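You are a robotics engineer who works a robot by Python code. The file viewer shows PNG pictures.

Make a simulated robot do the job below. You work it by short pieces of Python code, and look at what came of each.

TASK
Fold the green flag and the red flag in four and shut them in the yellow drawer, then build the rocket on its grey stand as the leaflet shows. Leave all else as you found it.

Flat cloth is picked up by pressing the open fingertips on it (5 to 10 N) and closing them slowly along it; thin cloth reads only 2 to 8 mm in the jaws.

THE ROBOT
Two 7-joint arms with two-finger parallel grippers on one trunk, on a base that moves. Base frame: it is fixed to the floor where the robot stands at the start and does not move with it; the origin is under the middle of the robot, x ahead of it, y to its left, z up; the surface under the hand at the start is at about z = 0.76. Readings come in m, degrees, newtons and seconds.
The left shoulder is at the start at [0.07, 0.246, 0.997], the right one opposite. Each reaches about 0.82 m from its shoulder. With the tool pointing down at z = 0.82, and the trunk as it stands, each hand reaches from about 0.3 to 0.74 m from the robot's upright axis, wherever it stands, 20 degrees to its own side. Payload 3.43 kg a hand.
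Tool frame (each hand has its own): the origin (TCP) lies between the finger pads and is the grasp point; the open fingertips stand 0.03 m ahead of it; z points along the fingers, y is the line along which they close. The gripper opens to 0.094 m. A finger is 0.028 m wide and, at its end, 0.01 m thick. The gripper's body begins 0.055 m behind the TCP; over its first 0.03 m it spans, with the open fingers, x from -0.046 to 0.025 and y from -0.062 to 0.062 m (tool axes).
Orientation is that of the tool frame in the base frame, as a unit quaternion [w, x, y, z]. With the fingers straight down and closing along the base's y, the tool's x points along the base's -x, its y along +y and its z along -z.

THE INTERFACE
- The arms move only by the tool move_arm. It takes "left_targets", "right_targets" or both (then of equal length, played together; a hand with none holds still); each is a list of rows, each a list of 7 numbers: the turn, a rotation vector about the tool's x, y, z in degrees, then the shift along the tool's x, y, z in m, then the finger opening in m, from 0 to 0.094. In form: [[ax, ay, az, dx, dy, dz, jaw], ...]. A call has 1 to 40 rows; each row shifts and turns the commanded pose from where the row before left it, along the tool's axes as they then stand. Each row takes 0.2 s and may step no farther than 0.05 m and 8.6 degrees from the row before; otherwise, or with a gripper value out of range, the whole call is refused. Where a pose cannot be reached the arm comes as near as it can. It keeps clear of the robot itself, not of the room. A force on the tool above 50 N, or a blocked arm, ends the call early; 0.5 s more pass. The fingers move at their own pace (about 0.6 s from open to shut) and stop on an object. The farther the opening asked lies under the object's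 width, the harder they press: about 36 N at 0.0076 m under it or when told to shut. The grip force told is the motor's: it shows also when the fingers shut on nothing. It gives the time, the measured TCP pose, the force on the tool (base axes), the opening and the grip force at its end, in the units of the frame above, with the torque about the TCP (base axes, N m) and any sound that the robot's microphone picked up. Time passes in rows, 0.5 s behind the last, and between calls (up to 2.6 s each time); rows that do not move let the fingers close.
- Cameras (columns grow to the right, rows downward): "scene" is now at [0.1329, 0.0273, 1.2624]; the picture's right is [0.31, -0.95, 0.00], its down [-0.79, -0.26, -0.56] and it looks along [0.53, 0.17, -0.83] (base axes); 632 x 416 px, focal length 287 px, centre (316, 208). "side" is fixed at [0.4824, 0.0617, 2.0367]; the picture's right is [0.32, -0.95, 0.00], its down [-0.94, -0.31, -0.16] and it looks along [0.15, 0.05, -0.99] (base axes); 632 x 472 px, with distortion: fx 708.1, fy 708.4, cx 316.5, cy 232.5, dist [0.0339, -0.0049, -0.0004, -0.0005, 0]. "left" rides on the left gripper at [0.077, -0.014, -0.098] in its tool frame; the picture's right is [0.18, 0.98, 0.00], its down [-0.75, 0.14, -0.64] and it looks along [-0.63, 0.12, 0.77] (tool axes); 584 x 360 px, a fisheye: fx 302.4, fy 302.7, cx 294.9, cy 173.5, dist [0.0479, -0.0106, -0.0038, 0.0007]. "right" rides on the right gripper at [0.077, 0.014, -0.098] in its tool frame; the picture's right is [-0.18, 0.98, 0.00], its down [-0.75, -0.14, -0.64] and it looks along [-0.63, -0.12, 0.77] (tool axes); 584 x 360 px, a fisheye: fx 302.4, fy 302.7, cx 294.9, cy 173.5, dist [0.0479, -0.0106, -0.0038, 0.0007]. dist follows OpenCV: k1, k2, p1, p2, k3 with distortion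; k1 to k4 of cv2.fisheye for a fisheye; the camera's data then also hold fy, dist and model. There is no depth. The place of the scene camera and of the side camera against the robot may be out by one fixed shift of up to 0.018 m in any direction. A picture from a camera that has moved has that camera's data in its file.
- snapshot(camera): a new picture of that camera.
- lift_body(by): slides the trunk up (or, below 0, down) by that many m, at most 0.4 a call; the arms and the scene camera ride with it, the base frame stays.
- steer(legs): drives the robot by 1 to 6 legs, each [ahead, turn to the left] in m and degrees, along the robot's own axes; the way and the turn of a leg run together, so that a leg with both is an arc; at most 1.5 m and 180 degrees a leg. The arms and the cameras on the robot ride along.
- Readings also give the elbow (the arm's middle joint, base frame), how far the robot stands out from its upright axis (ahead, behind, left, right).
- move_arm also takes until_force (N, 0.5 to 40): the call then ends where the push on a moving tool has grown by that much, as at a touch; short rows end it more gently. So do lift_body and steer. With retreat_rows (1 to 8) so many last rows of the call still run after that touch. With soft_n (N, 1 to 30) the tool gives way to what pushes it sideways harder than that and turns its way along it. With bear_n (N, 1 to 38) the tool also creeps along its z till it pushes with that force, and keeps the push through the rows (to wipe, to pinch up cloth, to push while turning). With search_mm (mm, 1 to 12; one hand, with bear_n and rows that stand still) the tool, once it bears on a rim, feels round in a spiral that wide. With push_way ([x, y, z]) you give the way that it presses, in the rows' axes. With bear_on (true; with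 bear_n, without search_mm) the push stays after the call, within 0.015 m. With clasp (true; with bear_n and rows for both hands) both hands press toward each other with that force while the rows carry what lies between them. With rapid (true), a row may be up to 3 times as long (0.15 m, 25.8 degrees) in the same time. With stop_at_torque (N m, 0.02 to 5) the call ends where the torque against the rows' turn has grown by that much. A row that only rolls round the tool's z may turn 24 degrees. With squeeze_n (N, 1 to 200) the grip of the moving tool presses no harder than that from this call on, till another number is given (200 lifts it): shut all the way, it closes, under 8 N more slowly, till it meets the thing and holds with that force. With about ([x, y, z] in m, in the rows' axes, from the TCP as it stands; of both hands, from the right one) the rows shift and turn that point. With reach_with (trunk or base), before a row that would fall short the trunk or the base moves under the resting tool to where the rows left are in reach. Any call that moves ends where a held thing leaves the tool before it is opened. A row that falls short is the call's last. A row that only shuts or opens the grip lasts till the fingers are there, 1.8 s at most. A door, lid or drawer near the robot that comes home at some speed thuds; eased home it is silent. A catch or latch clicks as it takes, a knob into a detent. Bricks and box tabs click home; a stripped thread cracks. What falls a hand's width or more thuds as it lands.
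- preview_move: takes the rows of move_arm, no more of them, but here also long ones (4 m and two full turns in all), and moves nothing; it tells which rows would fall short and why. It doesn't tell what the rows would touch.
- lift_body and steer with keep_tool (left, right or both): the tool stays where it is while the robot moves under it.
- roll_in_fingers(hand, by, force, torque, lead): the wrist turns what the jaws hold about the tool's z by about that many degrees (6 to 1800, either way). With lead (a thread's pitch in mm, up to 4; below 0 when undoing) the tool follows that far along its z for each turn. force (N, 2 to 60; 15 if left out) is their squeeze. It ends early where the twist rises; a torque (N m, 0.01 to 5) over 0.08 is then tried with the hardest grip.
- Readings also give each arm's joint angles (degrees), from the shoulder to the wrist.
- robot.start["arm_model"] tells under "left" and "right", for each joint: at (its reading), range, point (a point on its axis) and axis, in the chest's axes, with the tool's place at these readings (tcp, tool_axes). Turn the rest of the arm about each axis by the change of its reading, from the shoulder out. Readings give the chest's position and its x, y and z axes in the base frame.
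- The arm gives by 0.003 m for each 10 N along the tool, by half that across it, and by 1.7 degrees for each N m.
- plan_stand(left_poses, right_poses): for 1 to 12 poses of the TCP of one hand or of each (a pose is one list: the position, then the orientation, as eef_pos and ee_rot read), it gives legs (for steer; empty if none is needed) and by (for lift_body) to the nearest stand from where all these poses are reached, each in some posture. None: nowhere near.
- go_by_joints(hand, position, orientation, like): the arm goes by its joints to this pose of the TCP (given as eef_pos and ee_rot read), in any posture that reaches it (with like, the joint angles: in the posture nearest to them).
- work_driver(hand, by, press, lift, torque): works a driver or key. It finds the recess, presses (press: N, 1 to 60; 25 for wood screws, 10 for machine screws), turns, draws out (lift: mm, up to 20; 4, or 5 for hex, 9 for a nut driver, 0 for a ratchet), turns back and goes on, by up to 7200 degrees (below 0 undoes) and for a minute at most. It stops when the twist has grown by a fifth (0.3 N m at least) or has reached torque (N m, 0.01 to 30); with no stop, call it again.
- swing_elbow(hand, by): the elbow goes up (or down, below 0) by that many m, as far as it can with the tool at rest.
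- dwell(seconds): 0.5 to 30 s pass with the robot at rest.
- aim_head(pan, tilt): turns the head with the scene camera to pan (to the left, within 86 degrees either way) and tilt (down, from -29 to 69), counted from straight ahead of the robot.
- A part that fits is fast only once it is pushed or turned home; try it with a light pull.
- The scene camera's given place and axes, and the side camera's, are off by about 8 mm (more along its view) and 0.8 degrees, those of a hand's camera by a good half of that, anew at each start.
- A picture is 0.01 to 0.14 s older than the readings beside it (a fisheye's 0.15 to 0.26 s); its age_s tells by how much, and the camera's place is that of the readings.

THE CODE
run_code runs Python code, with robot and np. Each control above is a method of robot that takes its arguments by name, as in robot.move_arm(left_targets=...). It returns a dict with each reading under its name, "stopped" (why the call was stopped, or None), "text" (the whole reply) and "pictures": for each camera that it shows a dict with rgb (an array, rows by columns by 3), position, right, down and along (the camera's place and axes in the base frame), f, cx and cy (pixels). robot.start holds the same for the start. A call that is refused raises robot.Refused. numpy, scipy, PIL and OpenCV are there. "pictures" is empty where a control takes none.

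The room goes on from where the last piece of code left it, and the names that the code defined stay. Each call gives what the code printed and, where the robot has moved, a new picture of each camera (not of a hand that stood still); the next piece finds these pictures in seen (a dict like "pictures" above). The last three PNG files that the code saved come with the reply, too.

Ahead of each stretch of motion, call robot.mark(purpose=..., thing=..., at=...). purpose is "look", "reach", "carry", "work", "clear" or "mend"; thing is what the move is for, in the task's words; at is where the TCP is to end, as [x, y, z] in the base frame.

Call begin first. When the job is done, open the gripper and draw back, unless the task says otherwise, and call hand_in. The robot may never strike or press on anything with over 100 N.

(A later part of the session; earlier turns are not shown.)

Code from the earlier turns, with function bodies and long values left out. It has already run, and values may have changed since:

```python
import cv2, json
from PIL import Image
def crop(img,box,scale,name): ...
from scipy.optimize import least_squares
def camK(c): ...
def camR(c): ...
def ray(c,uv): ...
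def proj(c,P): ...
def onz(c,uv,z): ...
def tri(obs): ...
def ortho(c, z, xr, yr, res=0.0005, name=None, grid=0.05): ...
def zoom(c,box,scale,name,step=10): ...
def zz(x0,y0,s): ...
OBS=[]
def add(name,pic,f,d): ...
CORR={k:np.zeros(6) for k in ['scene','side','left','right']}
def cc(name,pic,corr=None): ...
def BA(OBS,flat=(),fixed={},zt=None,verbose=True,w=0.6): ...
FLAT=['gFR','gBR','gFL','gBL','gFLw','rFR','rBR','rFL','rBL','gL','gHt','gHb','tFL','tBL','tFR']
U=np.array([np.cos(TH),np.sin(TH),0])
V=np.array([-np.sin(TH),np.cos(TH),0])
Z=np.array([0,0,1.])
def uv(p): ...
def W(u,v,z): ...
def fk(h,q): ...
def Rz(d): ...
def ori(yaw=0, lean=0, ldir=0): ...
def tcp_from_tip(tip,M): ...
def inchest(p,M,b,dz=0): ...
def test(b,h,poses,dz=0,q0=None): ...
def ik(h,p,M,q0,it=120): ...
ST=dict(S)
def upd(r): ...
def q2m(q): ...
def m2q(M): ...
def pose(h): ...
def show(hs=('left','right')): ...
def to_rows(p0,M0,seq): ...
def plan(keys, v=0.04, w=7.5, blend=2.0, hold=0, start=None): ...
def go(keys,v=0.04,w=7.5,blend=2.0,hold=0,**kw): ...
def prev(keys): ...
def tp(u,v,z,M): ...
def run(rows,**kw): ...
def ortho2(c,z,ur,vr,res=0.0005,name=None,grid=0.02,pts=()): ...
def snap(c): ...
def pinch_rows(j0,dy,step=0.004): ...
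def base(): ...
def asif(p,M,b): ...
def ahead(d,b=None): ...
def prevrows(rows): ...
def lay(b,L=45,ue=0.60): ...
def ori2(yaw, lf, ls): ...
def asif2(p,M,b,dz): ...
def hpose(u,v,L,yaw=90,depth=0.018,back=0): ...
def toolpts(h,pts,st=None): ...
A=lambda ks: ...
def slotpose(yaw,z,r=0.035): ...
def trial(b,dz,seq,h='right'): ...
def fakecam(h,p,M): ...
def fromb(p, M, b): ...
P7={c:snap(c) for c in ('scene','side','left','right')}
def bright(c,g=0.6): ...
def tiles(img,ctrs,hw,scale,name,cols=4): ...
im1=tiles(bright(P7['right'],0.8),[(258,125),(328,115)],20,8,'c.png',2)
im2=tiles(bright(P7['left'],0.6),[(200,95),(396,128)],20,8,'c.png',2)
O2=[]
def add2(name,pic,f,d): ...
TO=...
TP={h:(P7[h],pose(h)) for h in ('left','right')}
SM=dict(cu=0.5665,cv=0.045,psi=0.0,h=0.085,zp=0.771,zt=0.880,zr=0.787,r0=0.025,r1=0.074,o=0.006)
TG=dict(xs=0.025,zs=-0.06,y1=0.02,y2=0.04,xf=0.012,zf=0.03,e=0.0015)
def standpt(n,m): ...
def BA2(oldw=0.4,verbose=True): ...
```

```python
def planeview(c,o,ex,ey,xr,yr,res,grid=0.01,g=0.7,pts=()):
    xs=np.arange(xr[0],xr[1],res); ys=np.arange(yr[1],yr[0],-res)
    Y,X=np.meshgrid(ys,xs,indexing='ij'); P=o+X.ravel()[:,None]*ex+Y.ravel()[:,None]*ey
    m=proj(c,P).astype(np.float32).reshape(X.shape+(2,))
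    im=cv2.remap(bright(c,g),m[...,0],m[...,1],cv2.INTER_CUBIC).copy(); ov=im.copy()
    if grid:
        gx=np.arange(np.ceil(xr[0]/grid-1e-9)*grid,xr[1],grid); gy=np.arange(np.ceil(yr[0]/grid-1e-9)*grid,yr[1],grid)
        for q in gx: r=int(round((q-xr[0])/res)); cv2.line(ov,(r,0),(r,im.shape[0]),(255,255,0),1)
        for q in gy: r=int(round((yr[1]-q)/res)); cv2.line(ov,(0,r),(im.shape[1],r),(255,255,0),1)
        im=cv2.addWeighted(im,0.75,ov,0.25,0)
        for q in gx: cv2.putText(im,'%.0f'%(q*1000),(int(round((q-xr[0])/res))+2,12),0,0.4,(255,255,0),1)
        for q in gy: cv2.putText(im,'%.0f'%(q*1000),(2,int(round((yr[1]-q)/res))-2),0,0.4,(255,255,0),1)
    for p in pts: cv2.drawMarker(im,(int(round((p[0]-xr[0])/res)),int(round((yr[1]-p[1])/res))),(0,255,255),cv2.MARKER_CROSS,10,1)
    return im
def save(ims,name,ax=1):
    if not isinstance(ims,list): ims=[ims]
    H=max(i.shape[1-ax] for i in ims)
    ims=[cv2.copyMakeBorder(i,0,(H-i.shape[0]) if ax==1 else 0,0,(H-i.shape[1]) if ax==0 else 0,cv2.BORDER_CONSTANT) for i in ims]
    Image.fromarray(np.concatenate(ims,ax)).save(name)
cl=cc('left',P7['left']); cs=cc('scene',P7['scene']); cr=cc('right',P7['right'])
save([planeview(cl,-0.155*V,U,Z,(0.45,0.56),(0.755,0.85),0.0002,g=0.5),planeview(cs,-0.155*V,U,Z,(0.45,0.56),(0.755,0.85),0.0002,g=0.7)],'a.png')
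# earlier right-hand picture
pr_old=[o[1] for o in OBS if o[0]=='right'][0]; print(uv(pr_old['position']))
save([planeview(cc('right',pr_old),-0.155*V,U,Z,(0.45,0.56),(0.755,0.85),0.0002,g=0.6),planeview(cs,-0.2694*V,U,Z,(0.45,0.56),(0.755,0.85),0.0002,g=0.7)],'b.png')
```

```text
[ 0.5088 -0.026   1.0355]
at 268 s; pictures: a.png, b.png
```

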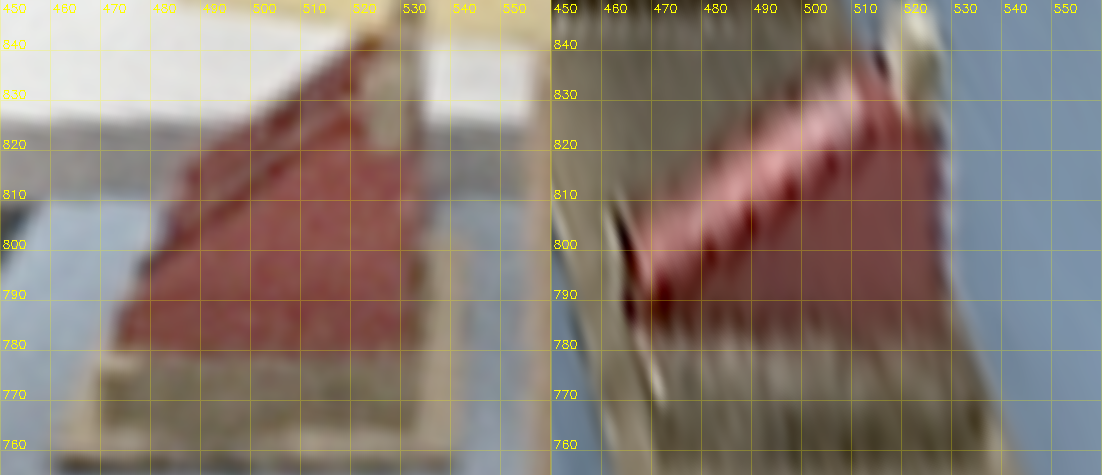

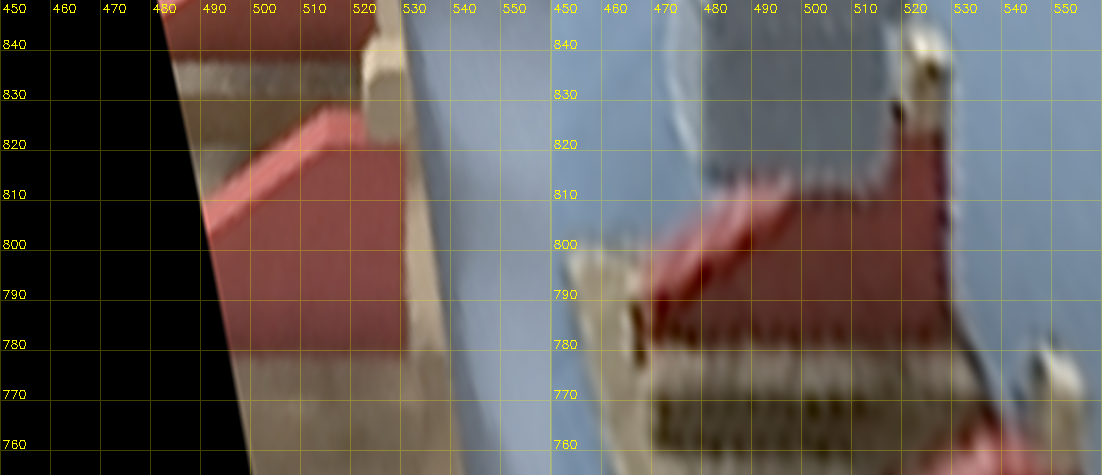

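```python
FU=0.508
pk=tp(FU,-0.1575,0.852,ori(0))
robot.mark(purpose='reach',thing='red fin',at=list(tp(FU,-0.1575,0.794,ori(0))[0]))
r=go({'right':[(*tp(FU-0.005,-0.162,0.885,ori(0)),0.02),(*pk,0.02)]},v=[0.035,0.02],hold=1)
show(['right'])
P8={c:snap(c) for c in ('scene','left','right')}; Q8=pose('right')
zoom(P8['right'],(150,20,450,240),4,'a.png')
```

```text
right uvz [ 0.5078 -0.1573  0.8829] tip [ 0.5077 -0.1575  0.8529] z [-0.0021 -0.0039 -1.    ] y [-0.0013  1.     -0.0039] F [-0.3  0.2 -0.1] T [-0.04 -0.07  0.02] jaw 0.0198 0.0 q [122.6, 41.9, 56.2, 124.3, -52.2, -81.3, 75.9] elb [ 0.2948 -0.3891  1.189 ]
t 270.2 stopped None base [0.17, 0.1147, -15.6] chest z 1.0776
at 270 s; pictures: scene, right, side, a.png
```

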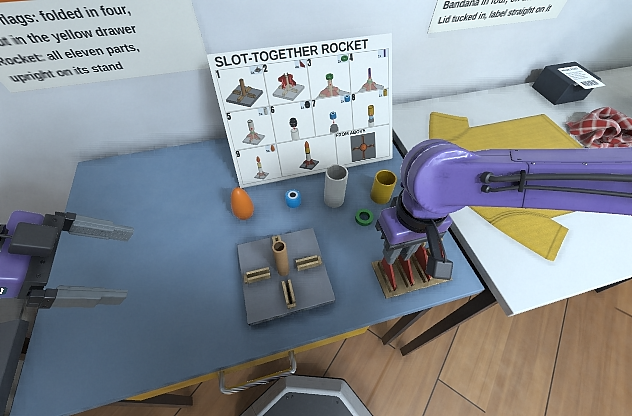

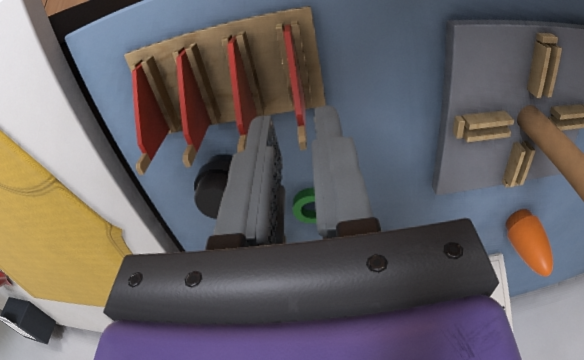

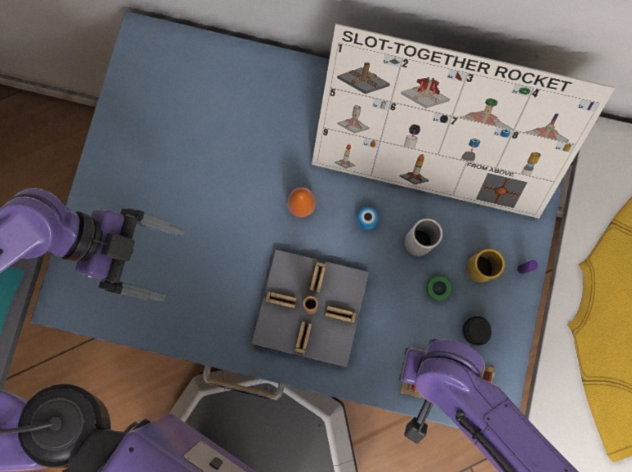

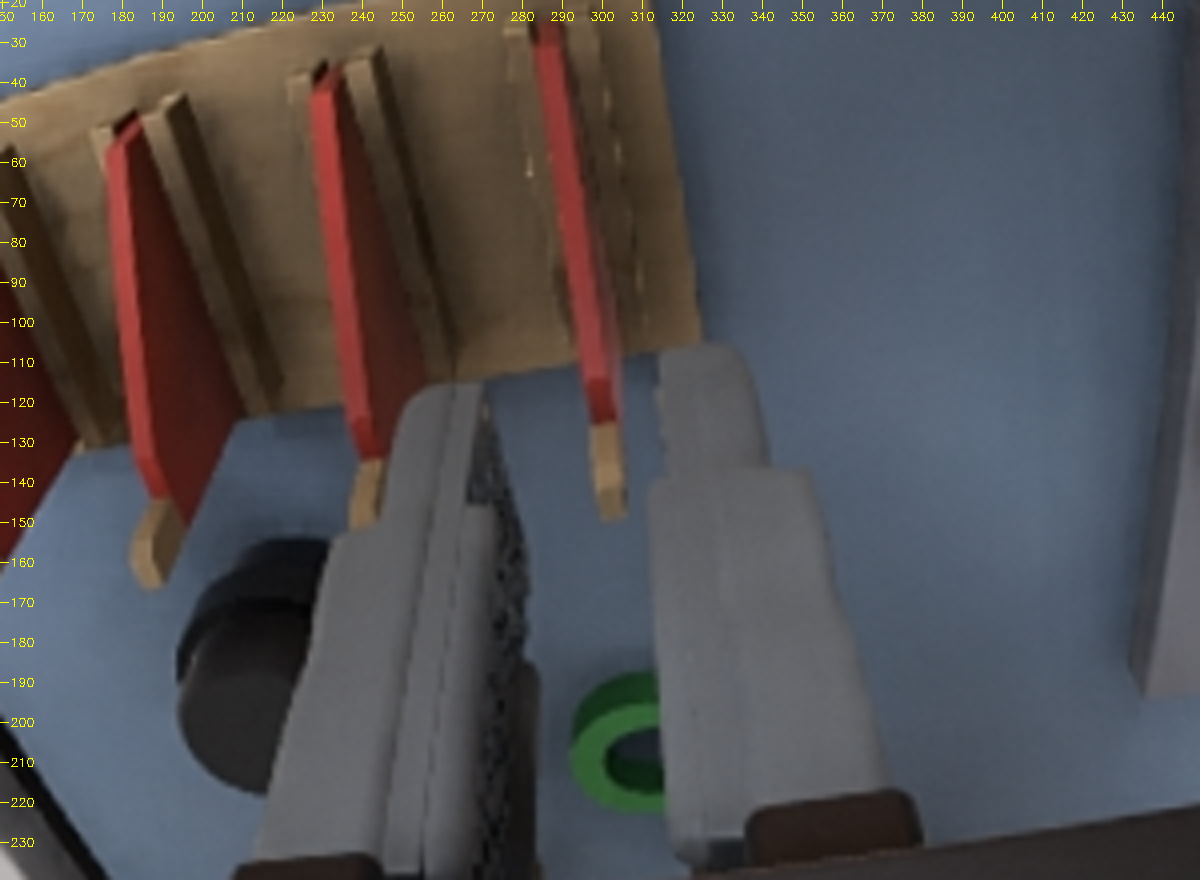

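```python
zoom(P8['right'],(115,0,335,180),6,'a.png')
zoom(P8['right'],(425,5,584,205),6,'b.png')
```

```text
at 270 s; pictures: a.png, b.png
```

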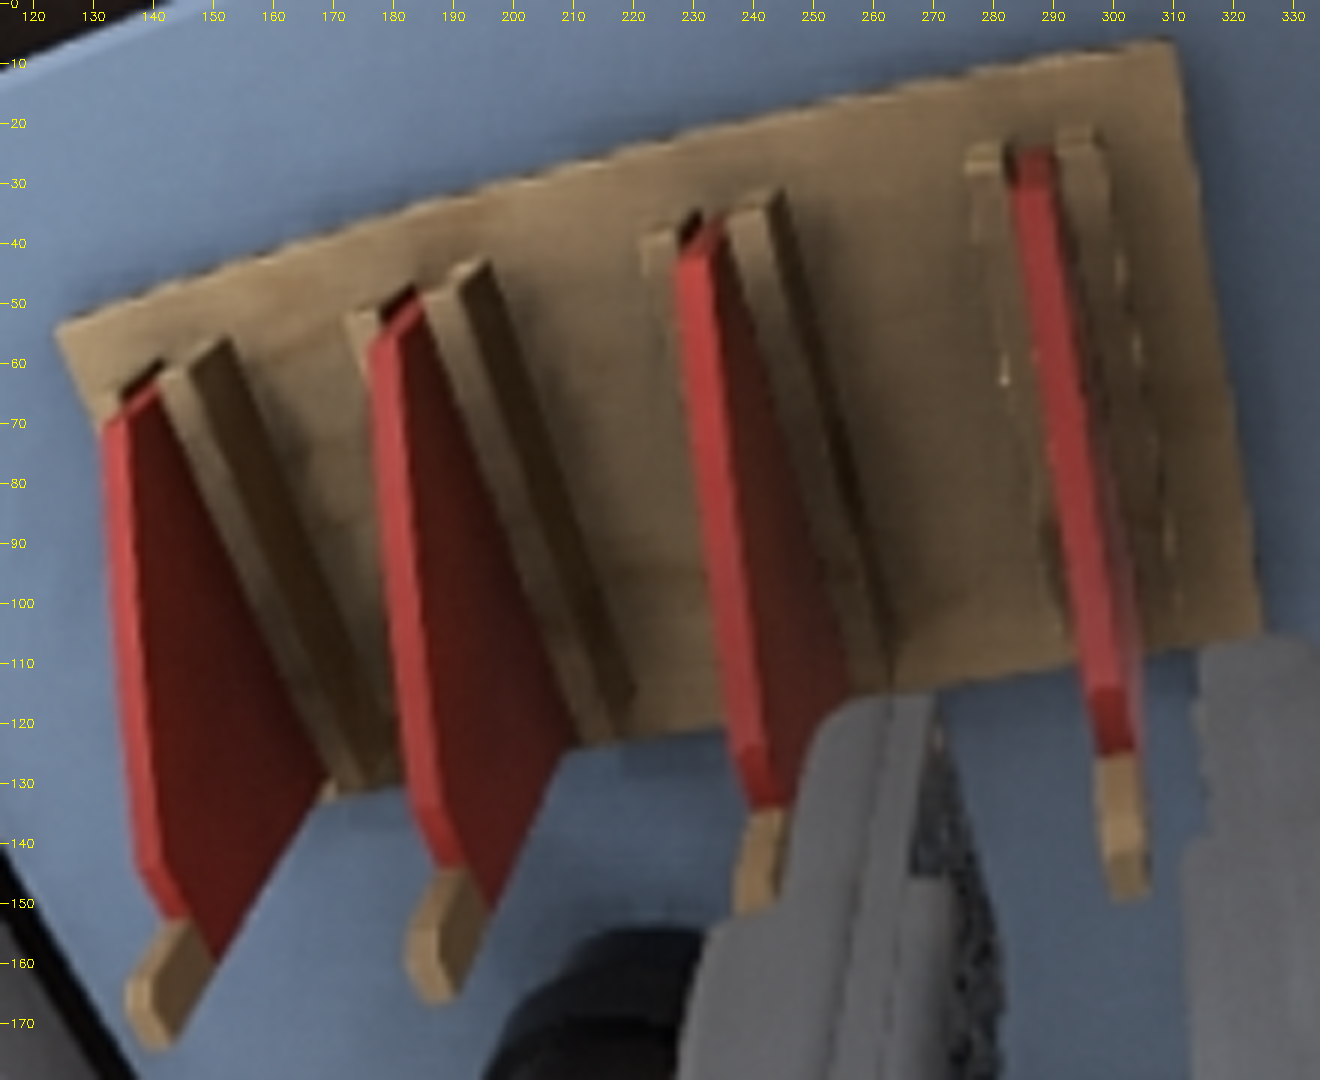

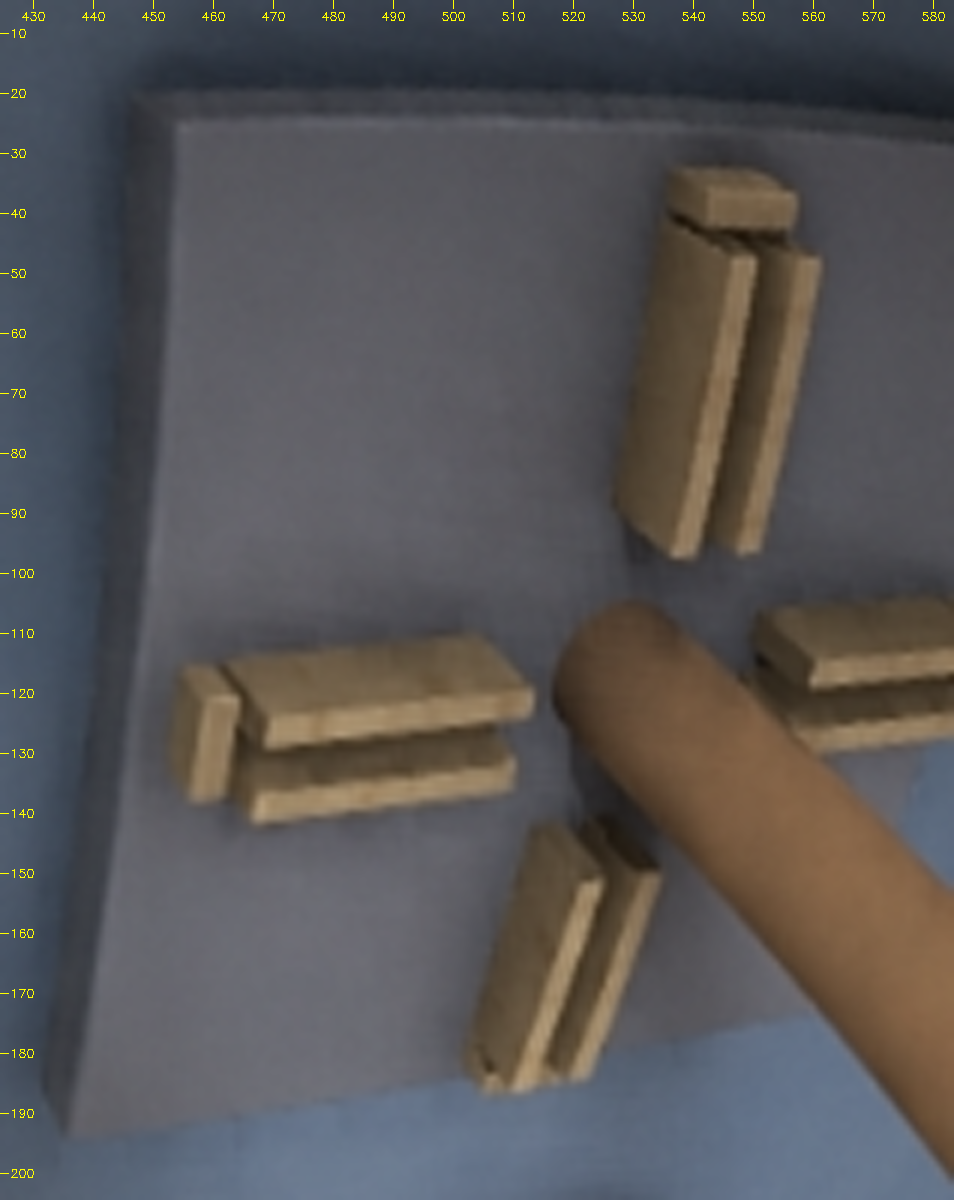

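```python
add2('right',P8['right'],zz(115,0,6),{'f1a':(1034,184),'f1b':(1106,688),'f1c':(1115,755),'f1d':(1131,897),'f2a':(694,257),'f2b':(747,748),'f2c':(766,810),
 'f3a':(384,343),'f3b':(425,808),'f3c':(451,868),'f3d':(441,1001),'kFL':(1174,40),'kFR':(55,328)})
add2('right',P7['right'],zz(210,30,8),{'f1a':(1040,207),'f1b':(1113,630),'f1c':(1122,680),'f1d':(1145,793),'f2a':(752,254),'f2b':(820,672),'f2c':(826,727),'f3a':(462,304),'f3b':(523,720),'f3c':(535,772),'f3d':(543,887)})
add2('right',P8['right'],zz(425,5,6),{'sFR':(177,123),'sBR':(68,1135),'N-o':(745,255),'N-i':(682,558),'N+o':(811,257),'N+i':(746,552),'R-o':(268,731),'R-i':(534,703),'R+o':(252,807),'R+i':(514,773),'F-i':(592,880),'F-o':(520,1092),'F+i':(651,870),'F+o':(577,1082),'L-i':(812,673)})
X2=BA2()
c8=cc('right',P8['right']); f=zz(115,0,6)
for nm,px,z in [('1a',(1034,184),0.786),('1b',(1106,688),0.822),('1c',(1115,755),0.822),('1d',(1131,897),0.836),('2a',(694,257),.786),('2b',(747,748),.822),('2c',(766,810),.822),('3a',(384,343),.786),('3b',(425,808),.822),('3c',(451,868),.822),('4a',(116,422),.786),('4b',(150,866),.822),('4c',(178,920),.822),('4d',(160,1049),.836),('w1',(1096,756),.822),('w2',(1134,754),.822)]:
    print(nm,uv(onz(c8,f(*px),z)).round(4))
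f=zz(425,5,6)
for px in [(268,714),(267,748),(254,790),(251,824),(205,696),(238,697),(190,802),(222,800),(708,188),(706,228),(796,192),(795,230)]:
    print(px,(uv(onz(c8,f(*px),SM['zr']))-[SM['cu'],SM['cv'],0]).round(4),(uv(onz(c8,f(*px),SM['zr']-0.006))-[SM['cu'],SM['cv'],0]).round(4))
```

```text
side 0.4 rms 0.29 d [-0.  0. -0.] [-0. -0.  0.] []
scene 0.4 rms 0.26 d [2.5 0.2 0.3] [-0.02  0.31  0.02] []
left 0.4 rms 0.35 d [-0.5  0.3  1.1] [-0.01  0.04 -0.02] []
right 0.4 rms 0.37 d [-0.1  0.1  0.3] [ 0.01 -0.04 -0.02] []
right 1.0 rms 0.31 d [ 0.1 -0.5 -0.2] [0.03 0.02 0.  ] []
left 1.0 rms 0.6 d [-0.1  0.1 -0.2] [-0.06 -0.04  0.01] [('F+o', [0.3, 1.6]), ('sFL', [-0.0, -1.7]), ('sBR', [1.9, 0.5])]
scene 1.0 rms 0.22 d [-0.2 -0.  -0. ] [ 0.01 -0.04 -0.  ] []
side 1.0 rms 0.3 d [ 0. -0.  0.] [ 0.  0. -0.] []
right 1.0 rms 0.22 d [-0.2  0.3  0.1] [-0.02 -0.02 -0.07] []
  tool right f 1 0.094 [-0.3  1. ]
scene [ 7.1 -4.8 17.6] [0.2  1.1  0.11] sd [2.5 2.4 1.9]
side [ 5.5 -5.6 23.6] [0.45 0.34 0.57] sd [4.9 5.2 3.4]
left [-2.9  1.6 -2. ] [-0.47 -0.09 -0.18] sd [0.4 1.1 1. ]
right [ 0.1 -1.3 -5. ] [-0.18  0.09 -0.25] sd [0.3 1.  1. ]
{'cu': 0.5665, 'cv': 0.0451, 'psi': 0.0004, 'h': 0.0841, 'zp': 0.7756, 'zt': 0.8821, 'zr': 0.7929, 'r0': 0.0278, 'r1': 0.0724, 'o': 0.0062} sd [0.7 0.6 2.1 0.2 1.2 1.2 1.1 0.1 0.2 0.1]
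{'xs': 0.0238, 'zs': -0.0646, 'y1': 0.0216, 'y2': 0.0394, 'xf': 0.0129, 'zf': 0.0299, 'e': 0.0011}
{'black': [0.5938341203432533, -0.24177089771326027, 0.8066321662331197], 'dBL': [0.4334213580206114, 0.3741709909494751, 0.6359643027068637], 'eye': [0.7444025790459166, -0.016137301362517977, 0.787404294367413], 'f1a': [0.4717308181600581, -0.15784694435075303, 0.784987941931268], 'f1b': [0.5179375600788361, -0.15812939468702264, 0.8163950212666702], 'f1c': [0.5231928499096958, -0.1581291742236122, 0.8210994929342088], 'f1d': [0.5317968779130535, -0.15807335711459683, 0.8346597470955718], 'f2a': [0.47156306638071493, -0.1956384228225474, 0.786866857414791], 'f2b': [0.5151152153706866, -0.1956974051514235, 0.8214836644260224], 'f2c': [0.5236758576226584, -0.1962305443677141, 0.8203374081500404], 'f3a': [0.4721524023065575, -0.23412805892026256, 0.7862477561018211], 'f3b': [0.5154644664534239, -0.23384357341300985, 0.8207233420170101], 'f3c': [0.5237707187738593, -0.23412390659697926, 0.8203656983583233], 'f3d': [0.5318035405026984, -0.23433348228256495, 0.8346403488994354], 'gBL': [0.7047104800843693, 0.49779530461600147, 0.7593587413452876], 'gBR': [0.7035209151232626, 0.15839953168891574, 0.7595101282995197], 'gFL': [0.44184134113004375, 0.505883713557645, 0.7593216344544046], 'gFLw': [0.44352004794905175, 0.47844183600056395, 0.7593560453448065], 'gFR': [0.44206510649567, 0.16624401888421264, 0.7593395283388114], 'gHb': [0.5510036260913005, 0.19070966350694843, 0.7594553399042805], 'gHt': [0.5932276032742088, 0.18868060626861713, 0.759745968443011], 'gL': [0.5589227450168738, 0.4396598171548107, 0.7593431674212912], 'hL': [0.39694863337917385, 0.2020833324640299, 0.6836558955009987], 'hR': [0.3973697015584545, 0.06738546664361075, 0.6840137568319214], 'kBL': [0.5414600467250565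, -0.1401522679786496, 0.76385029655861], 'kFL': [0.46184642463209535, -0.1400760582412295, 0.7642322907644135], 'kFR': [0.4616998723604694, -0.2890768425468847, 0.7650655378359245], 'rBL': [0.9951781197784663, 0.4976626624839621, 0.7593239946488908], 'rBR': [0.9928871855839277, 0.1576724273941753, 0.7592563949148265], 'rFL': [0.7315094601070709, 0.5064505471847343, 0.759456983821927], 'rFR': [0.7322158031266054, 0.1660658371263055, 0.7593090133917516], 'ring': [0.6526909329226848, -0.16616098210595615, 0.7716701514260339], 'rod': [0.7225461055406376, -0.3039014237030767, 0.8260326425667446], 'tBL': [1.0237313774759742, 0.5154806276553952, 0.7591079132614987], 'tFL': [0.42719106926128125, 0.5155711069056906, 0.7589051350269046], 'tFR': [0.4268323065195875, -0.34479836896496, 0.7591557192529269], 'tab1': [0.5270139419466293, -0.1567426465225771, 0.8361730593415257], 'tab2': [0.5277842966806126, -0.19472027981968532, 0.8364257964669516], 'tab3': [0.5273950392652241, -0.23248809871607654, 0.8358985436836635], 'tab4': [0.5278003729123953, -0.27078008340067666, 0.8357082511637537], 'white': [0.7271269437002269, -0.11497267936226582, 0.8574662455282076], 'yel': [0.7062523866182597, -0.2311523828554029, 0.8290978757977991]}
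1a [ 0.471  -0.1572  0.786 ]
1b [ 0.5143 -0.1572  0.822 ]
1c [ 0.5223 -0.1577  0.822 ]
1d [ 0.5304 -0.1576  0.836 ]
2a [ 0.4713 -0.1953  0.786 ]
2b [ 0.5144 -0.1951  0.822 ]
2c [ 0.5222 -0.1952  0.822 ]
3a [ 0.4721 -0.2338  0.786 ]
3b [ 0.5143 -0.2326  0.822 ]
3c [ 0.5224 -0.2327  0.822 ]
4a [ 0.4718 -0.2718  0.786 ]
4b [ 0.5144 -0.2699  0.822 ]
4c [ 0.5224 -0.2701  0.822 ]
4d [ 0.5305 -0.2708  0.836 ]
w1 [ 0.522  -0.1596  0.822 ]
w2 [ 0.5225 -0.1557  0.822 ]
(268, 714) [-0.0092 -0.072   0.7929] [-0.0051 -0.0683  0.7869]
(267, 748) [-0.0037 -0.0712  0.7929] [ 0.0006 -0.0675  0.7869]
(254, 790) [ 0.003  -0.0721  0.7929] [ 0.0075 -0.0684  0.7869]
(251, 824) [ 0.0088 -0.0715  0.7929] [ 0.0135 -0.0679  0.7869]
(205, 696) [-0.0132 -0.0821  0.7929] [-0.0092 -0.0787  0.7869]
(238, 697) [-0.0124 -0.077   0.7929] [-0.0084 -0.0736  0.7869]
(190, 802) [ 0.0037 -0.0819  0.7929] [ 0.0082 -0.0786  0.7869]
(222, 800) [ 0.004  -0.0769  0.7929] [ 0.0086 -0.0734  0.7869]
(708, 188) [-0.0808 -0.0142  0.7929] [-0.079  -0.0087  0.7869]
(706, 228) [-0.0755 -0.0135  0.7929] [-0.0735 -0.008   0.7869]
(796, 192) [-0.0808  0.0019  0.7929] [-0.079   0.0079  0.7869]
(795, 230) [-0.0756  0.0029  0.7929] [-0.0736  0.0089  0.7869]
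at 270 s; pictures: none, as the robot has not moved
```

```python
FV=[-0.1578,-0.1957,-0.2338,-0.2715]; FZ=0.794
C=np.array([SM['cu'],SM['cv']])
def still(h,n,jaw): return {h:[[0,0,0,0,0,0,jaw]]*n}
def cat(*rs):
    return {h:sum([list(r[h]) for r in rs],[]) for h in rs[0]}
M=ori(0)
rows=plan({'right':[(*tp(FU,FV[0],FZ,M),0.02)]},v=0.018,blend=1.5)
r=run(cat(rows,still('right',1,0.0)))
show(['right'])
GP=pose('right')
if not r['bad'] and 0.001<ST['right_opening']<0.007:
    robot.mark(purpose='carry',thing='red fin',at=list(slotpose(0,0.805,0.0364)[0]))
    r=go({'right':[(*tp(FU,FV[0],0.84,M),0),(*tp(0.52,0.0,0.845,M),0),(*slotpose(0,0.831,0.039),0)]},v=[0.018,0.04,0.02],hold=1)
    show(['right'])
    P9={c:snap(c) for c in ('scene','left','right')}; Q9=pose('right')
    zoom(P9['right'],(200,0,400,200),5,'a.png'); zoom(bright(P9['left']),(210,0,400,150),6,'b.png')
```

```text
right uvz [ 0.5072 -0.1577  0.8255] tip [ 0.5075 -0.1576  0.7955] z [ 0.0081  0.0017 -1.    ] y [0.0007 1.     0.0017] F [-1.5 -0.4  5.7] T [-0.03 -0.11  0.  ] jaw 0.0027 35.5 q [115.1, 40.5, 53.1, 123.5, -63.8, -74.3, 76.6] elb [ 0.3118 -0.3894  1.162 ]
t 272.2 stopped None base [0.17, 0.1147, -15.6] chest z 1.0786
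right uvz [0.5285 0.0454 0.8596] tip [0.5283 0.0454 0.8296] z [-0.004   0.0001 -1.    ] y [-0.0013  1.      0.0002] F [-0.5  0.   0. ] T [ 0.   -0.07  0.02] jaw 0.0027 35.8 q [115.6, 3.6, 66.0, 107.3, -48.7, -74.2, 94.1] elb [ 0.4165 -0.2367  1.193 ]
t 274.9 stopped None base [0.17, 0.1147, -15.6] chest z 1.0779
at 275 s; pictures: scene, right, side, a.png, b.png
```

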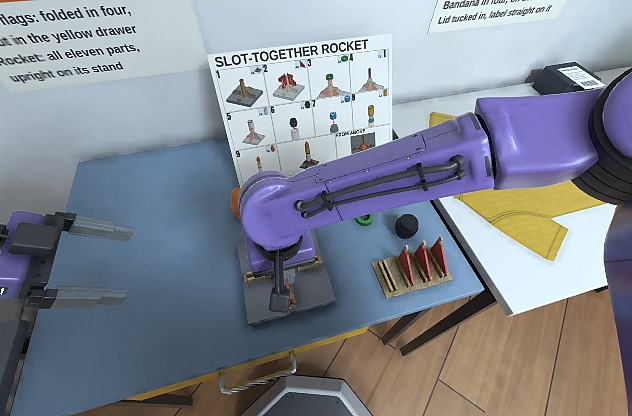

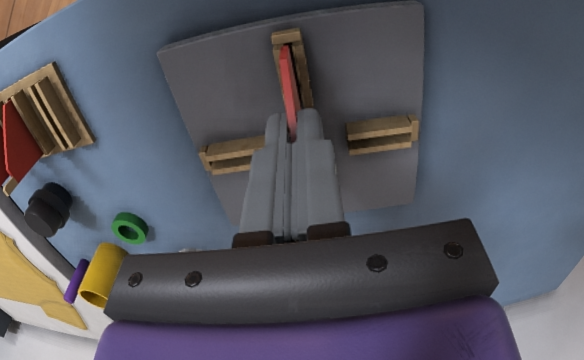

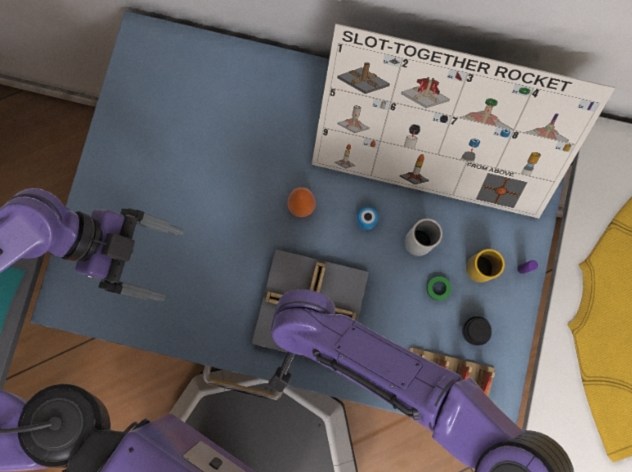

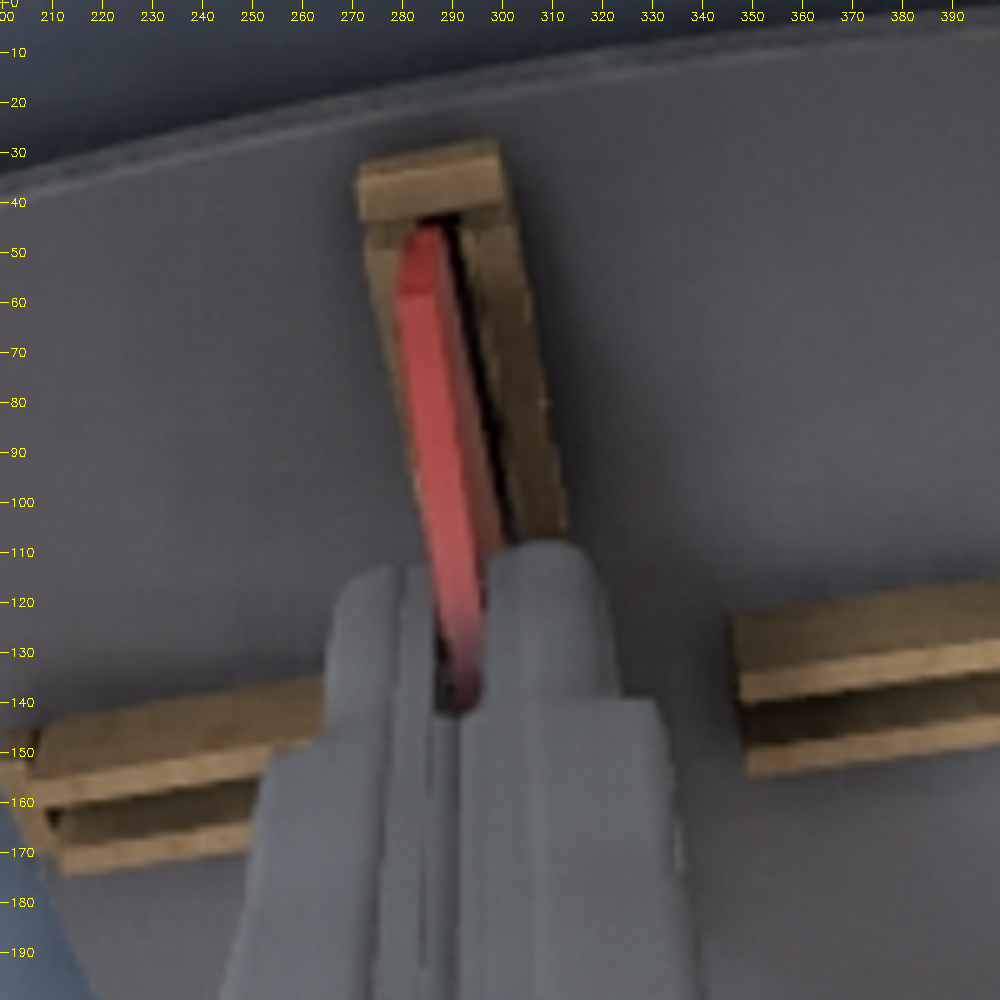

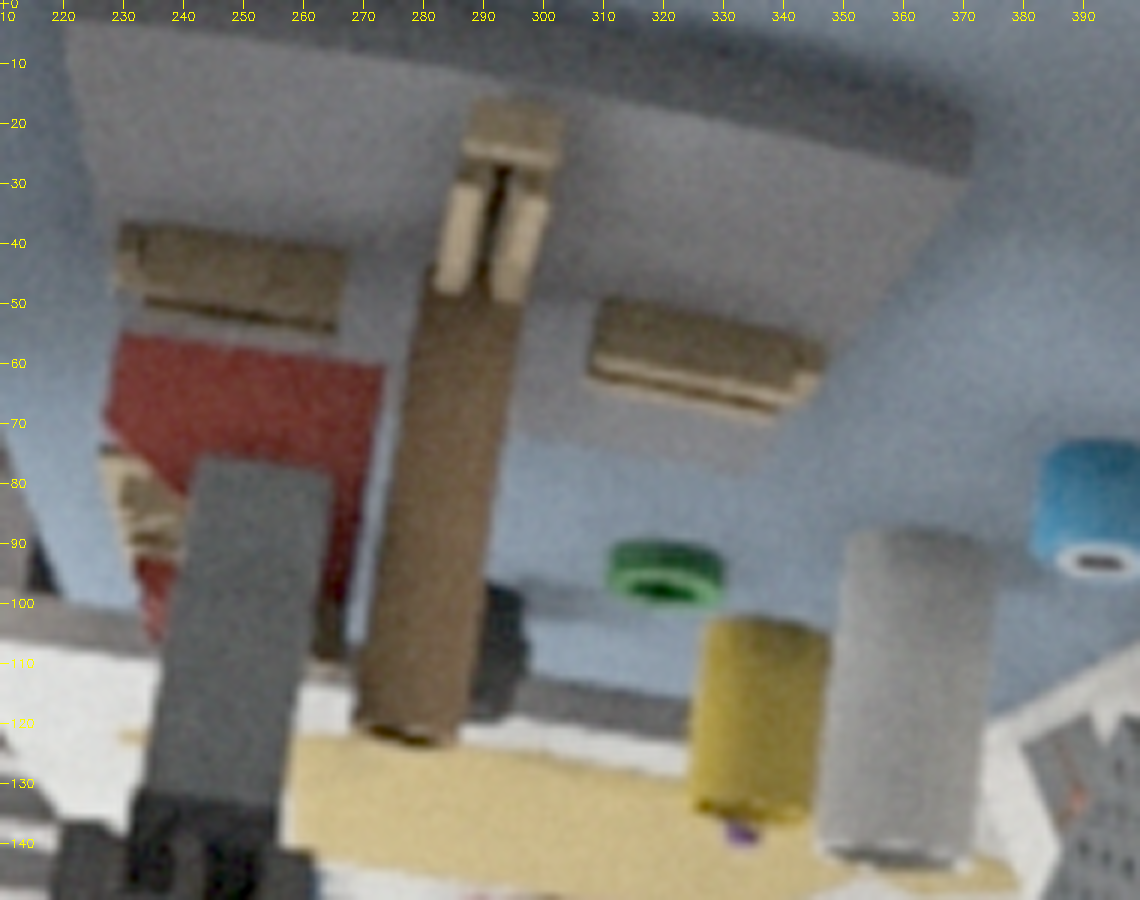

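```python
cl=cc('left',P9['left']); c9=cc('right',P9['right'])
a=planeview(cl,W(C[0],C[1],0),U,Z,(-0.09,0.03),(0.77,0.89),0.00015,g=0.5)
b=planeview(c9,W(C[0],C[1],SM['zr']),-V,U,(-0.02,0.02),(-0.09,0.0),0.00012,grid=0.005,g=0.7)
save([a,b],'a.png')
def onplane(c,px,o,n):
    d=ray(c,px)[0]; p=np.array(c['position']); return p+d*((o-p)@n)/(d@n)
def intool(P,Q): return (P-Q[0])@Q[1]
f=zz(200,0,5)
for px in [(424,228),(416,293)]:
    print(intool(onplane(c9,f(*px),Q9[0],Q9[1][:,1]),Q9), intool(onplane(c9,f(*px),Q9[0]+Q9[1][:,0]*0.036,Q9[1][:,0]),Q9))
```

```text
[ 0.0367 -0.      0.0621] [ 0.036  -0.0002  0.0646]
[0.0369 0.     0.0391] [ 0.036  -0.0003  0.0418]
at 275 s; pictures: a.png
```

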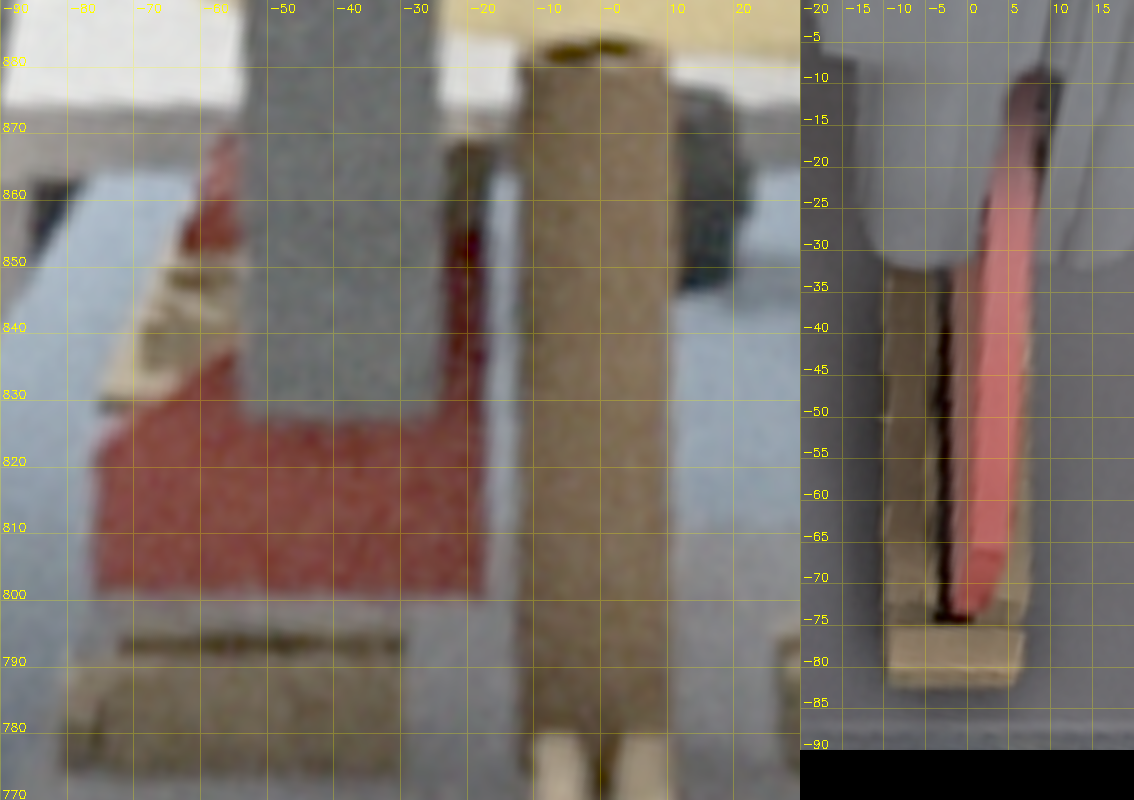

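```python
M=ori(0)
r=go({'right':[(*tp(0.5314,0.0465,0.825,M),0),(*tp(0.5316,0.0465,0.800,M),0)]},v=[0.004,0.004],blend=0.6,until_force=6)
show(['right'])
P10={c:snap(c) for c in ('left','right')}; Q10=pose('right')
cl=cc('left',P10['left']); c9=cc('right',P10['right'])
a=planeview(cl,W(C[0],C[1],0),U,Z,(-0.09,0.03),(0.77,0.89),0.00015,g=0.5)
b=planeview(c9,W(C[0],C[1],SM['zr']),-V,U,(-0.02,0.02),(-0.09,0.0),0.00012,grid=0.005,g=0.7)
save([a,b],'a.png')
```

```text
>> stopped in row 9 (right hand): the force on the tool changed by as much as was asked; the commanded pose now lies on the row's line, as far along as the tool got
STOPPED stopped in row 9 (right hand): the force on the tool changed by as much as was asked; the commanded pose now lies on the row's line, as far along as the tool got
right uvz [0.5304 0.046  0.8378] tip [0.5304 0.046  0.8078] z [-0.0001 -0.002  -1.    ] y [-0.0013  1.     -0.002 ] F [-4.2  0.5  0.9] T [-0.12 -0.21  0.03] jaw 0.0027 35.9 q [113.0, 2.2, 64.2, 106.2, -52.2, -72.2, 94.3] elb [ 0.4228 -0.2332  1.18  ]
t 277.2 stopped stopped in row 9 (right hand): the force on the tool changed by as much as was asked; the commanded pose now lies on the row's line, as far along as the tool got base [0.17, 0.1147, -15.6] chest z 1.0787
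at 277 s; pictures: scene, right, side, a.png
```

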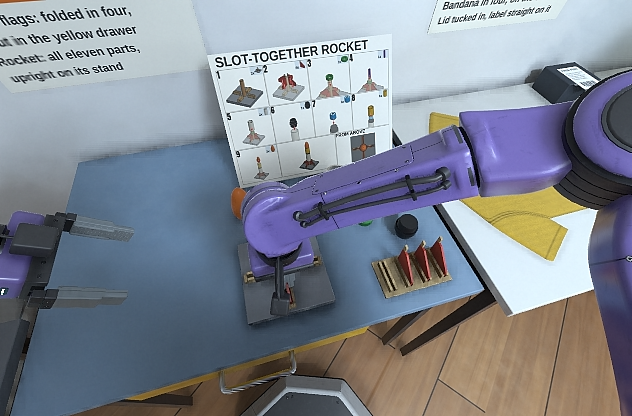

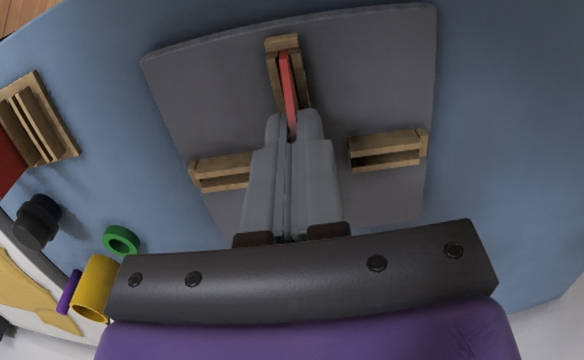

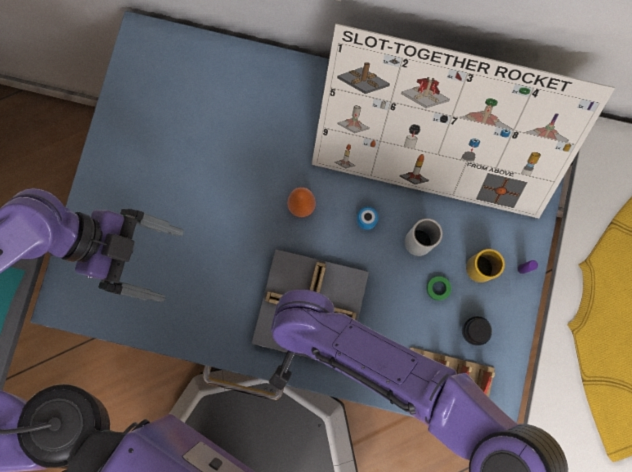

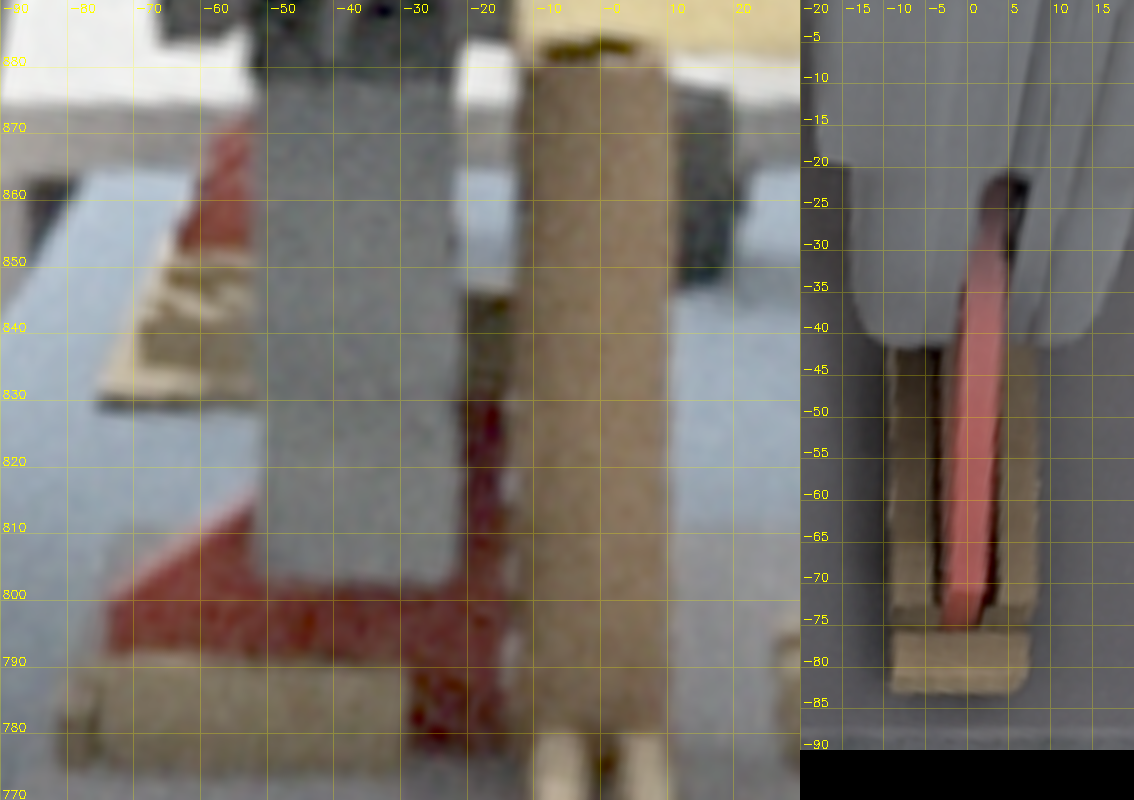

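```python
robot.mark(purpose='clear',thing='red fin',at=list(tp(0.526,0.046,0.86,ori(0))[0]))
r=run({'right':[[0,0,0,0,0,0,0.018],[0,0,0,0.002,0,-0.003,0.018]]})
show(['right'])
P10={c:snap(c) for c in ('left','right')}; Q10=pose('right')
cl=cc('left',P10['left']); c9=cc('right',P10['right'])
a=planeview(cl,W(C[0],C[1],0),U,Z,(-0.09,0.03),(0.77,0.92),0.00018,g=0.45)
b=planeview(c9,W(C[0],C[1],SM['zr']),-V,U,(-0.02,0.02),(-0.09,0.01),0.00012,grid=0.005,g=0.7)
save([a,b],'a.png')
```

```text
right uvz [0.5298 0.0466 0.8407] tip [0.5298 0.0465 0.8107] z [-0.0001 -0.002  -1.    ] y [-0.0013  1.     -0.002 ] F [-0.5  0.3 -0.4] T [-0.06 -0.08  0.01] jaw 0.0177 0.0 q [113.5, 2.3, 64.4, 106.5, -51.8, -72.3, 94.4] elb [ 0.4228 -0.2332  1.183 ]
t 278.4 stopped None base [0.1701, 0.1147, -15.6] chest z 1.0789
at 278 s; pictures: scene, right, side, a.png
```

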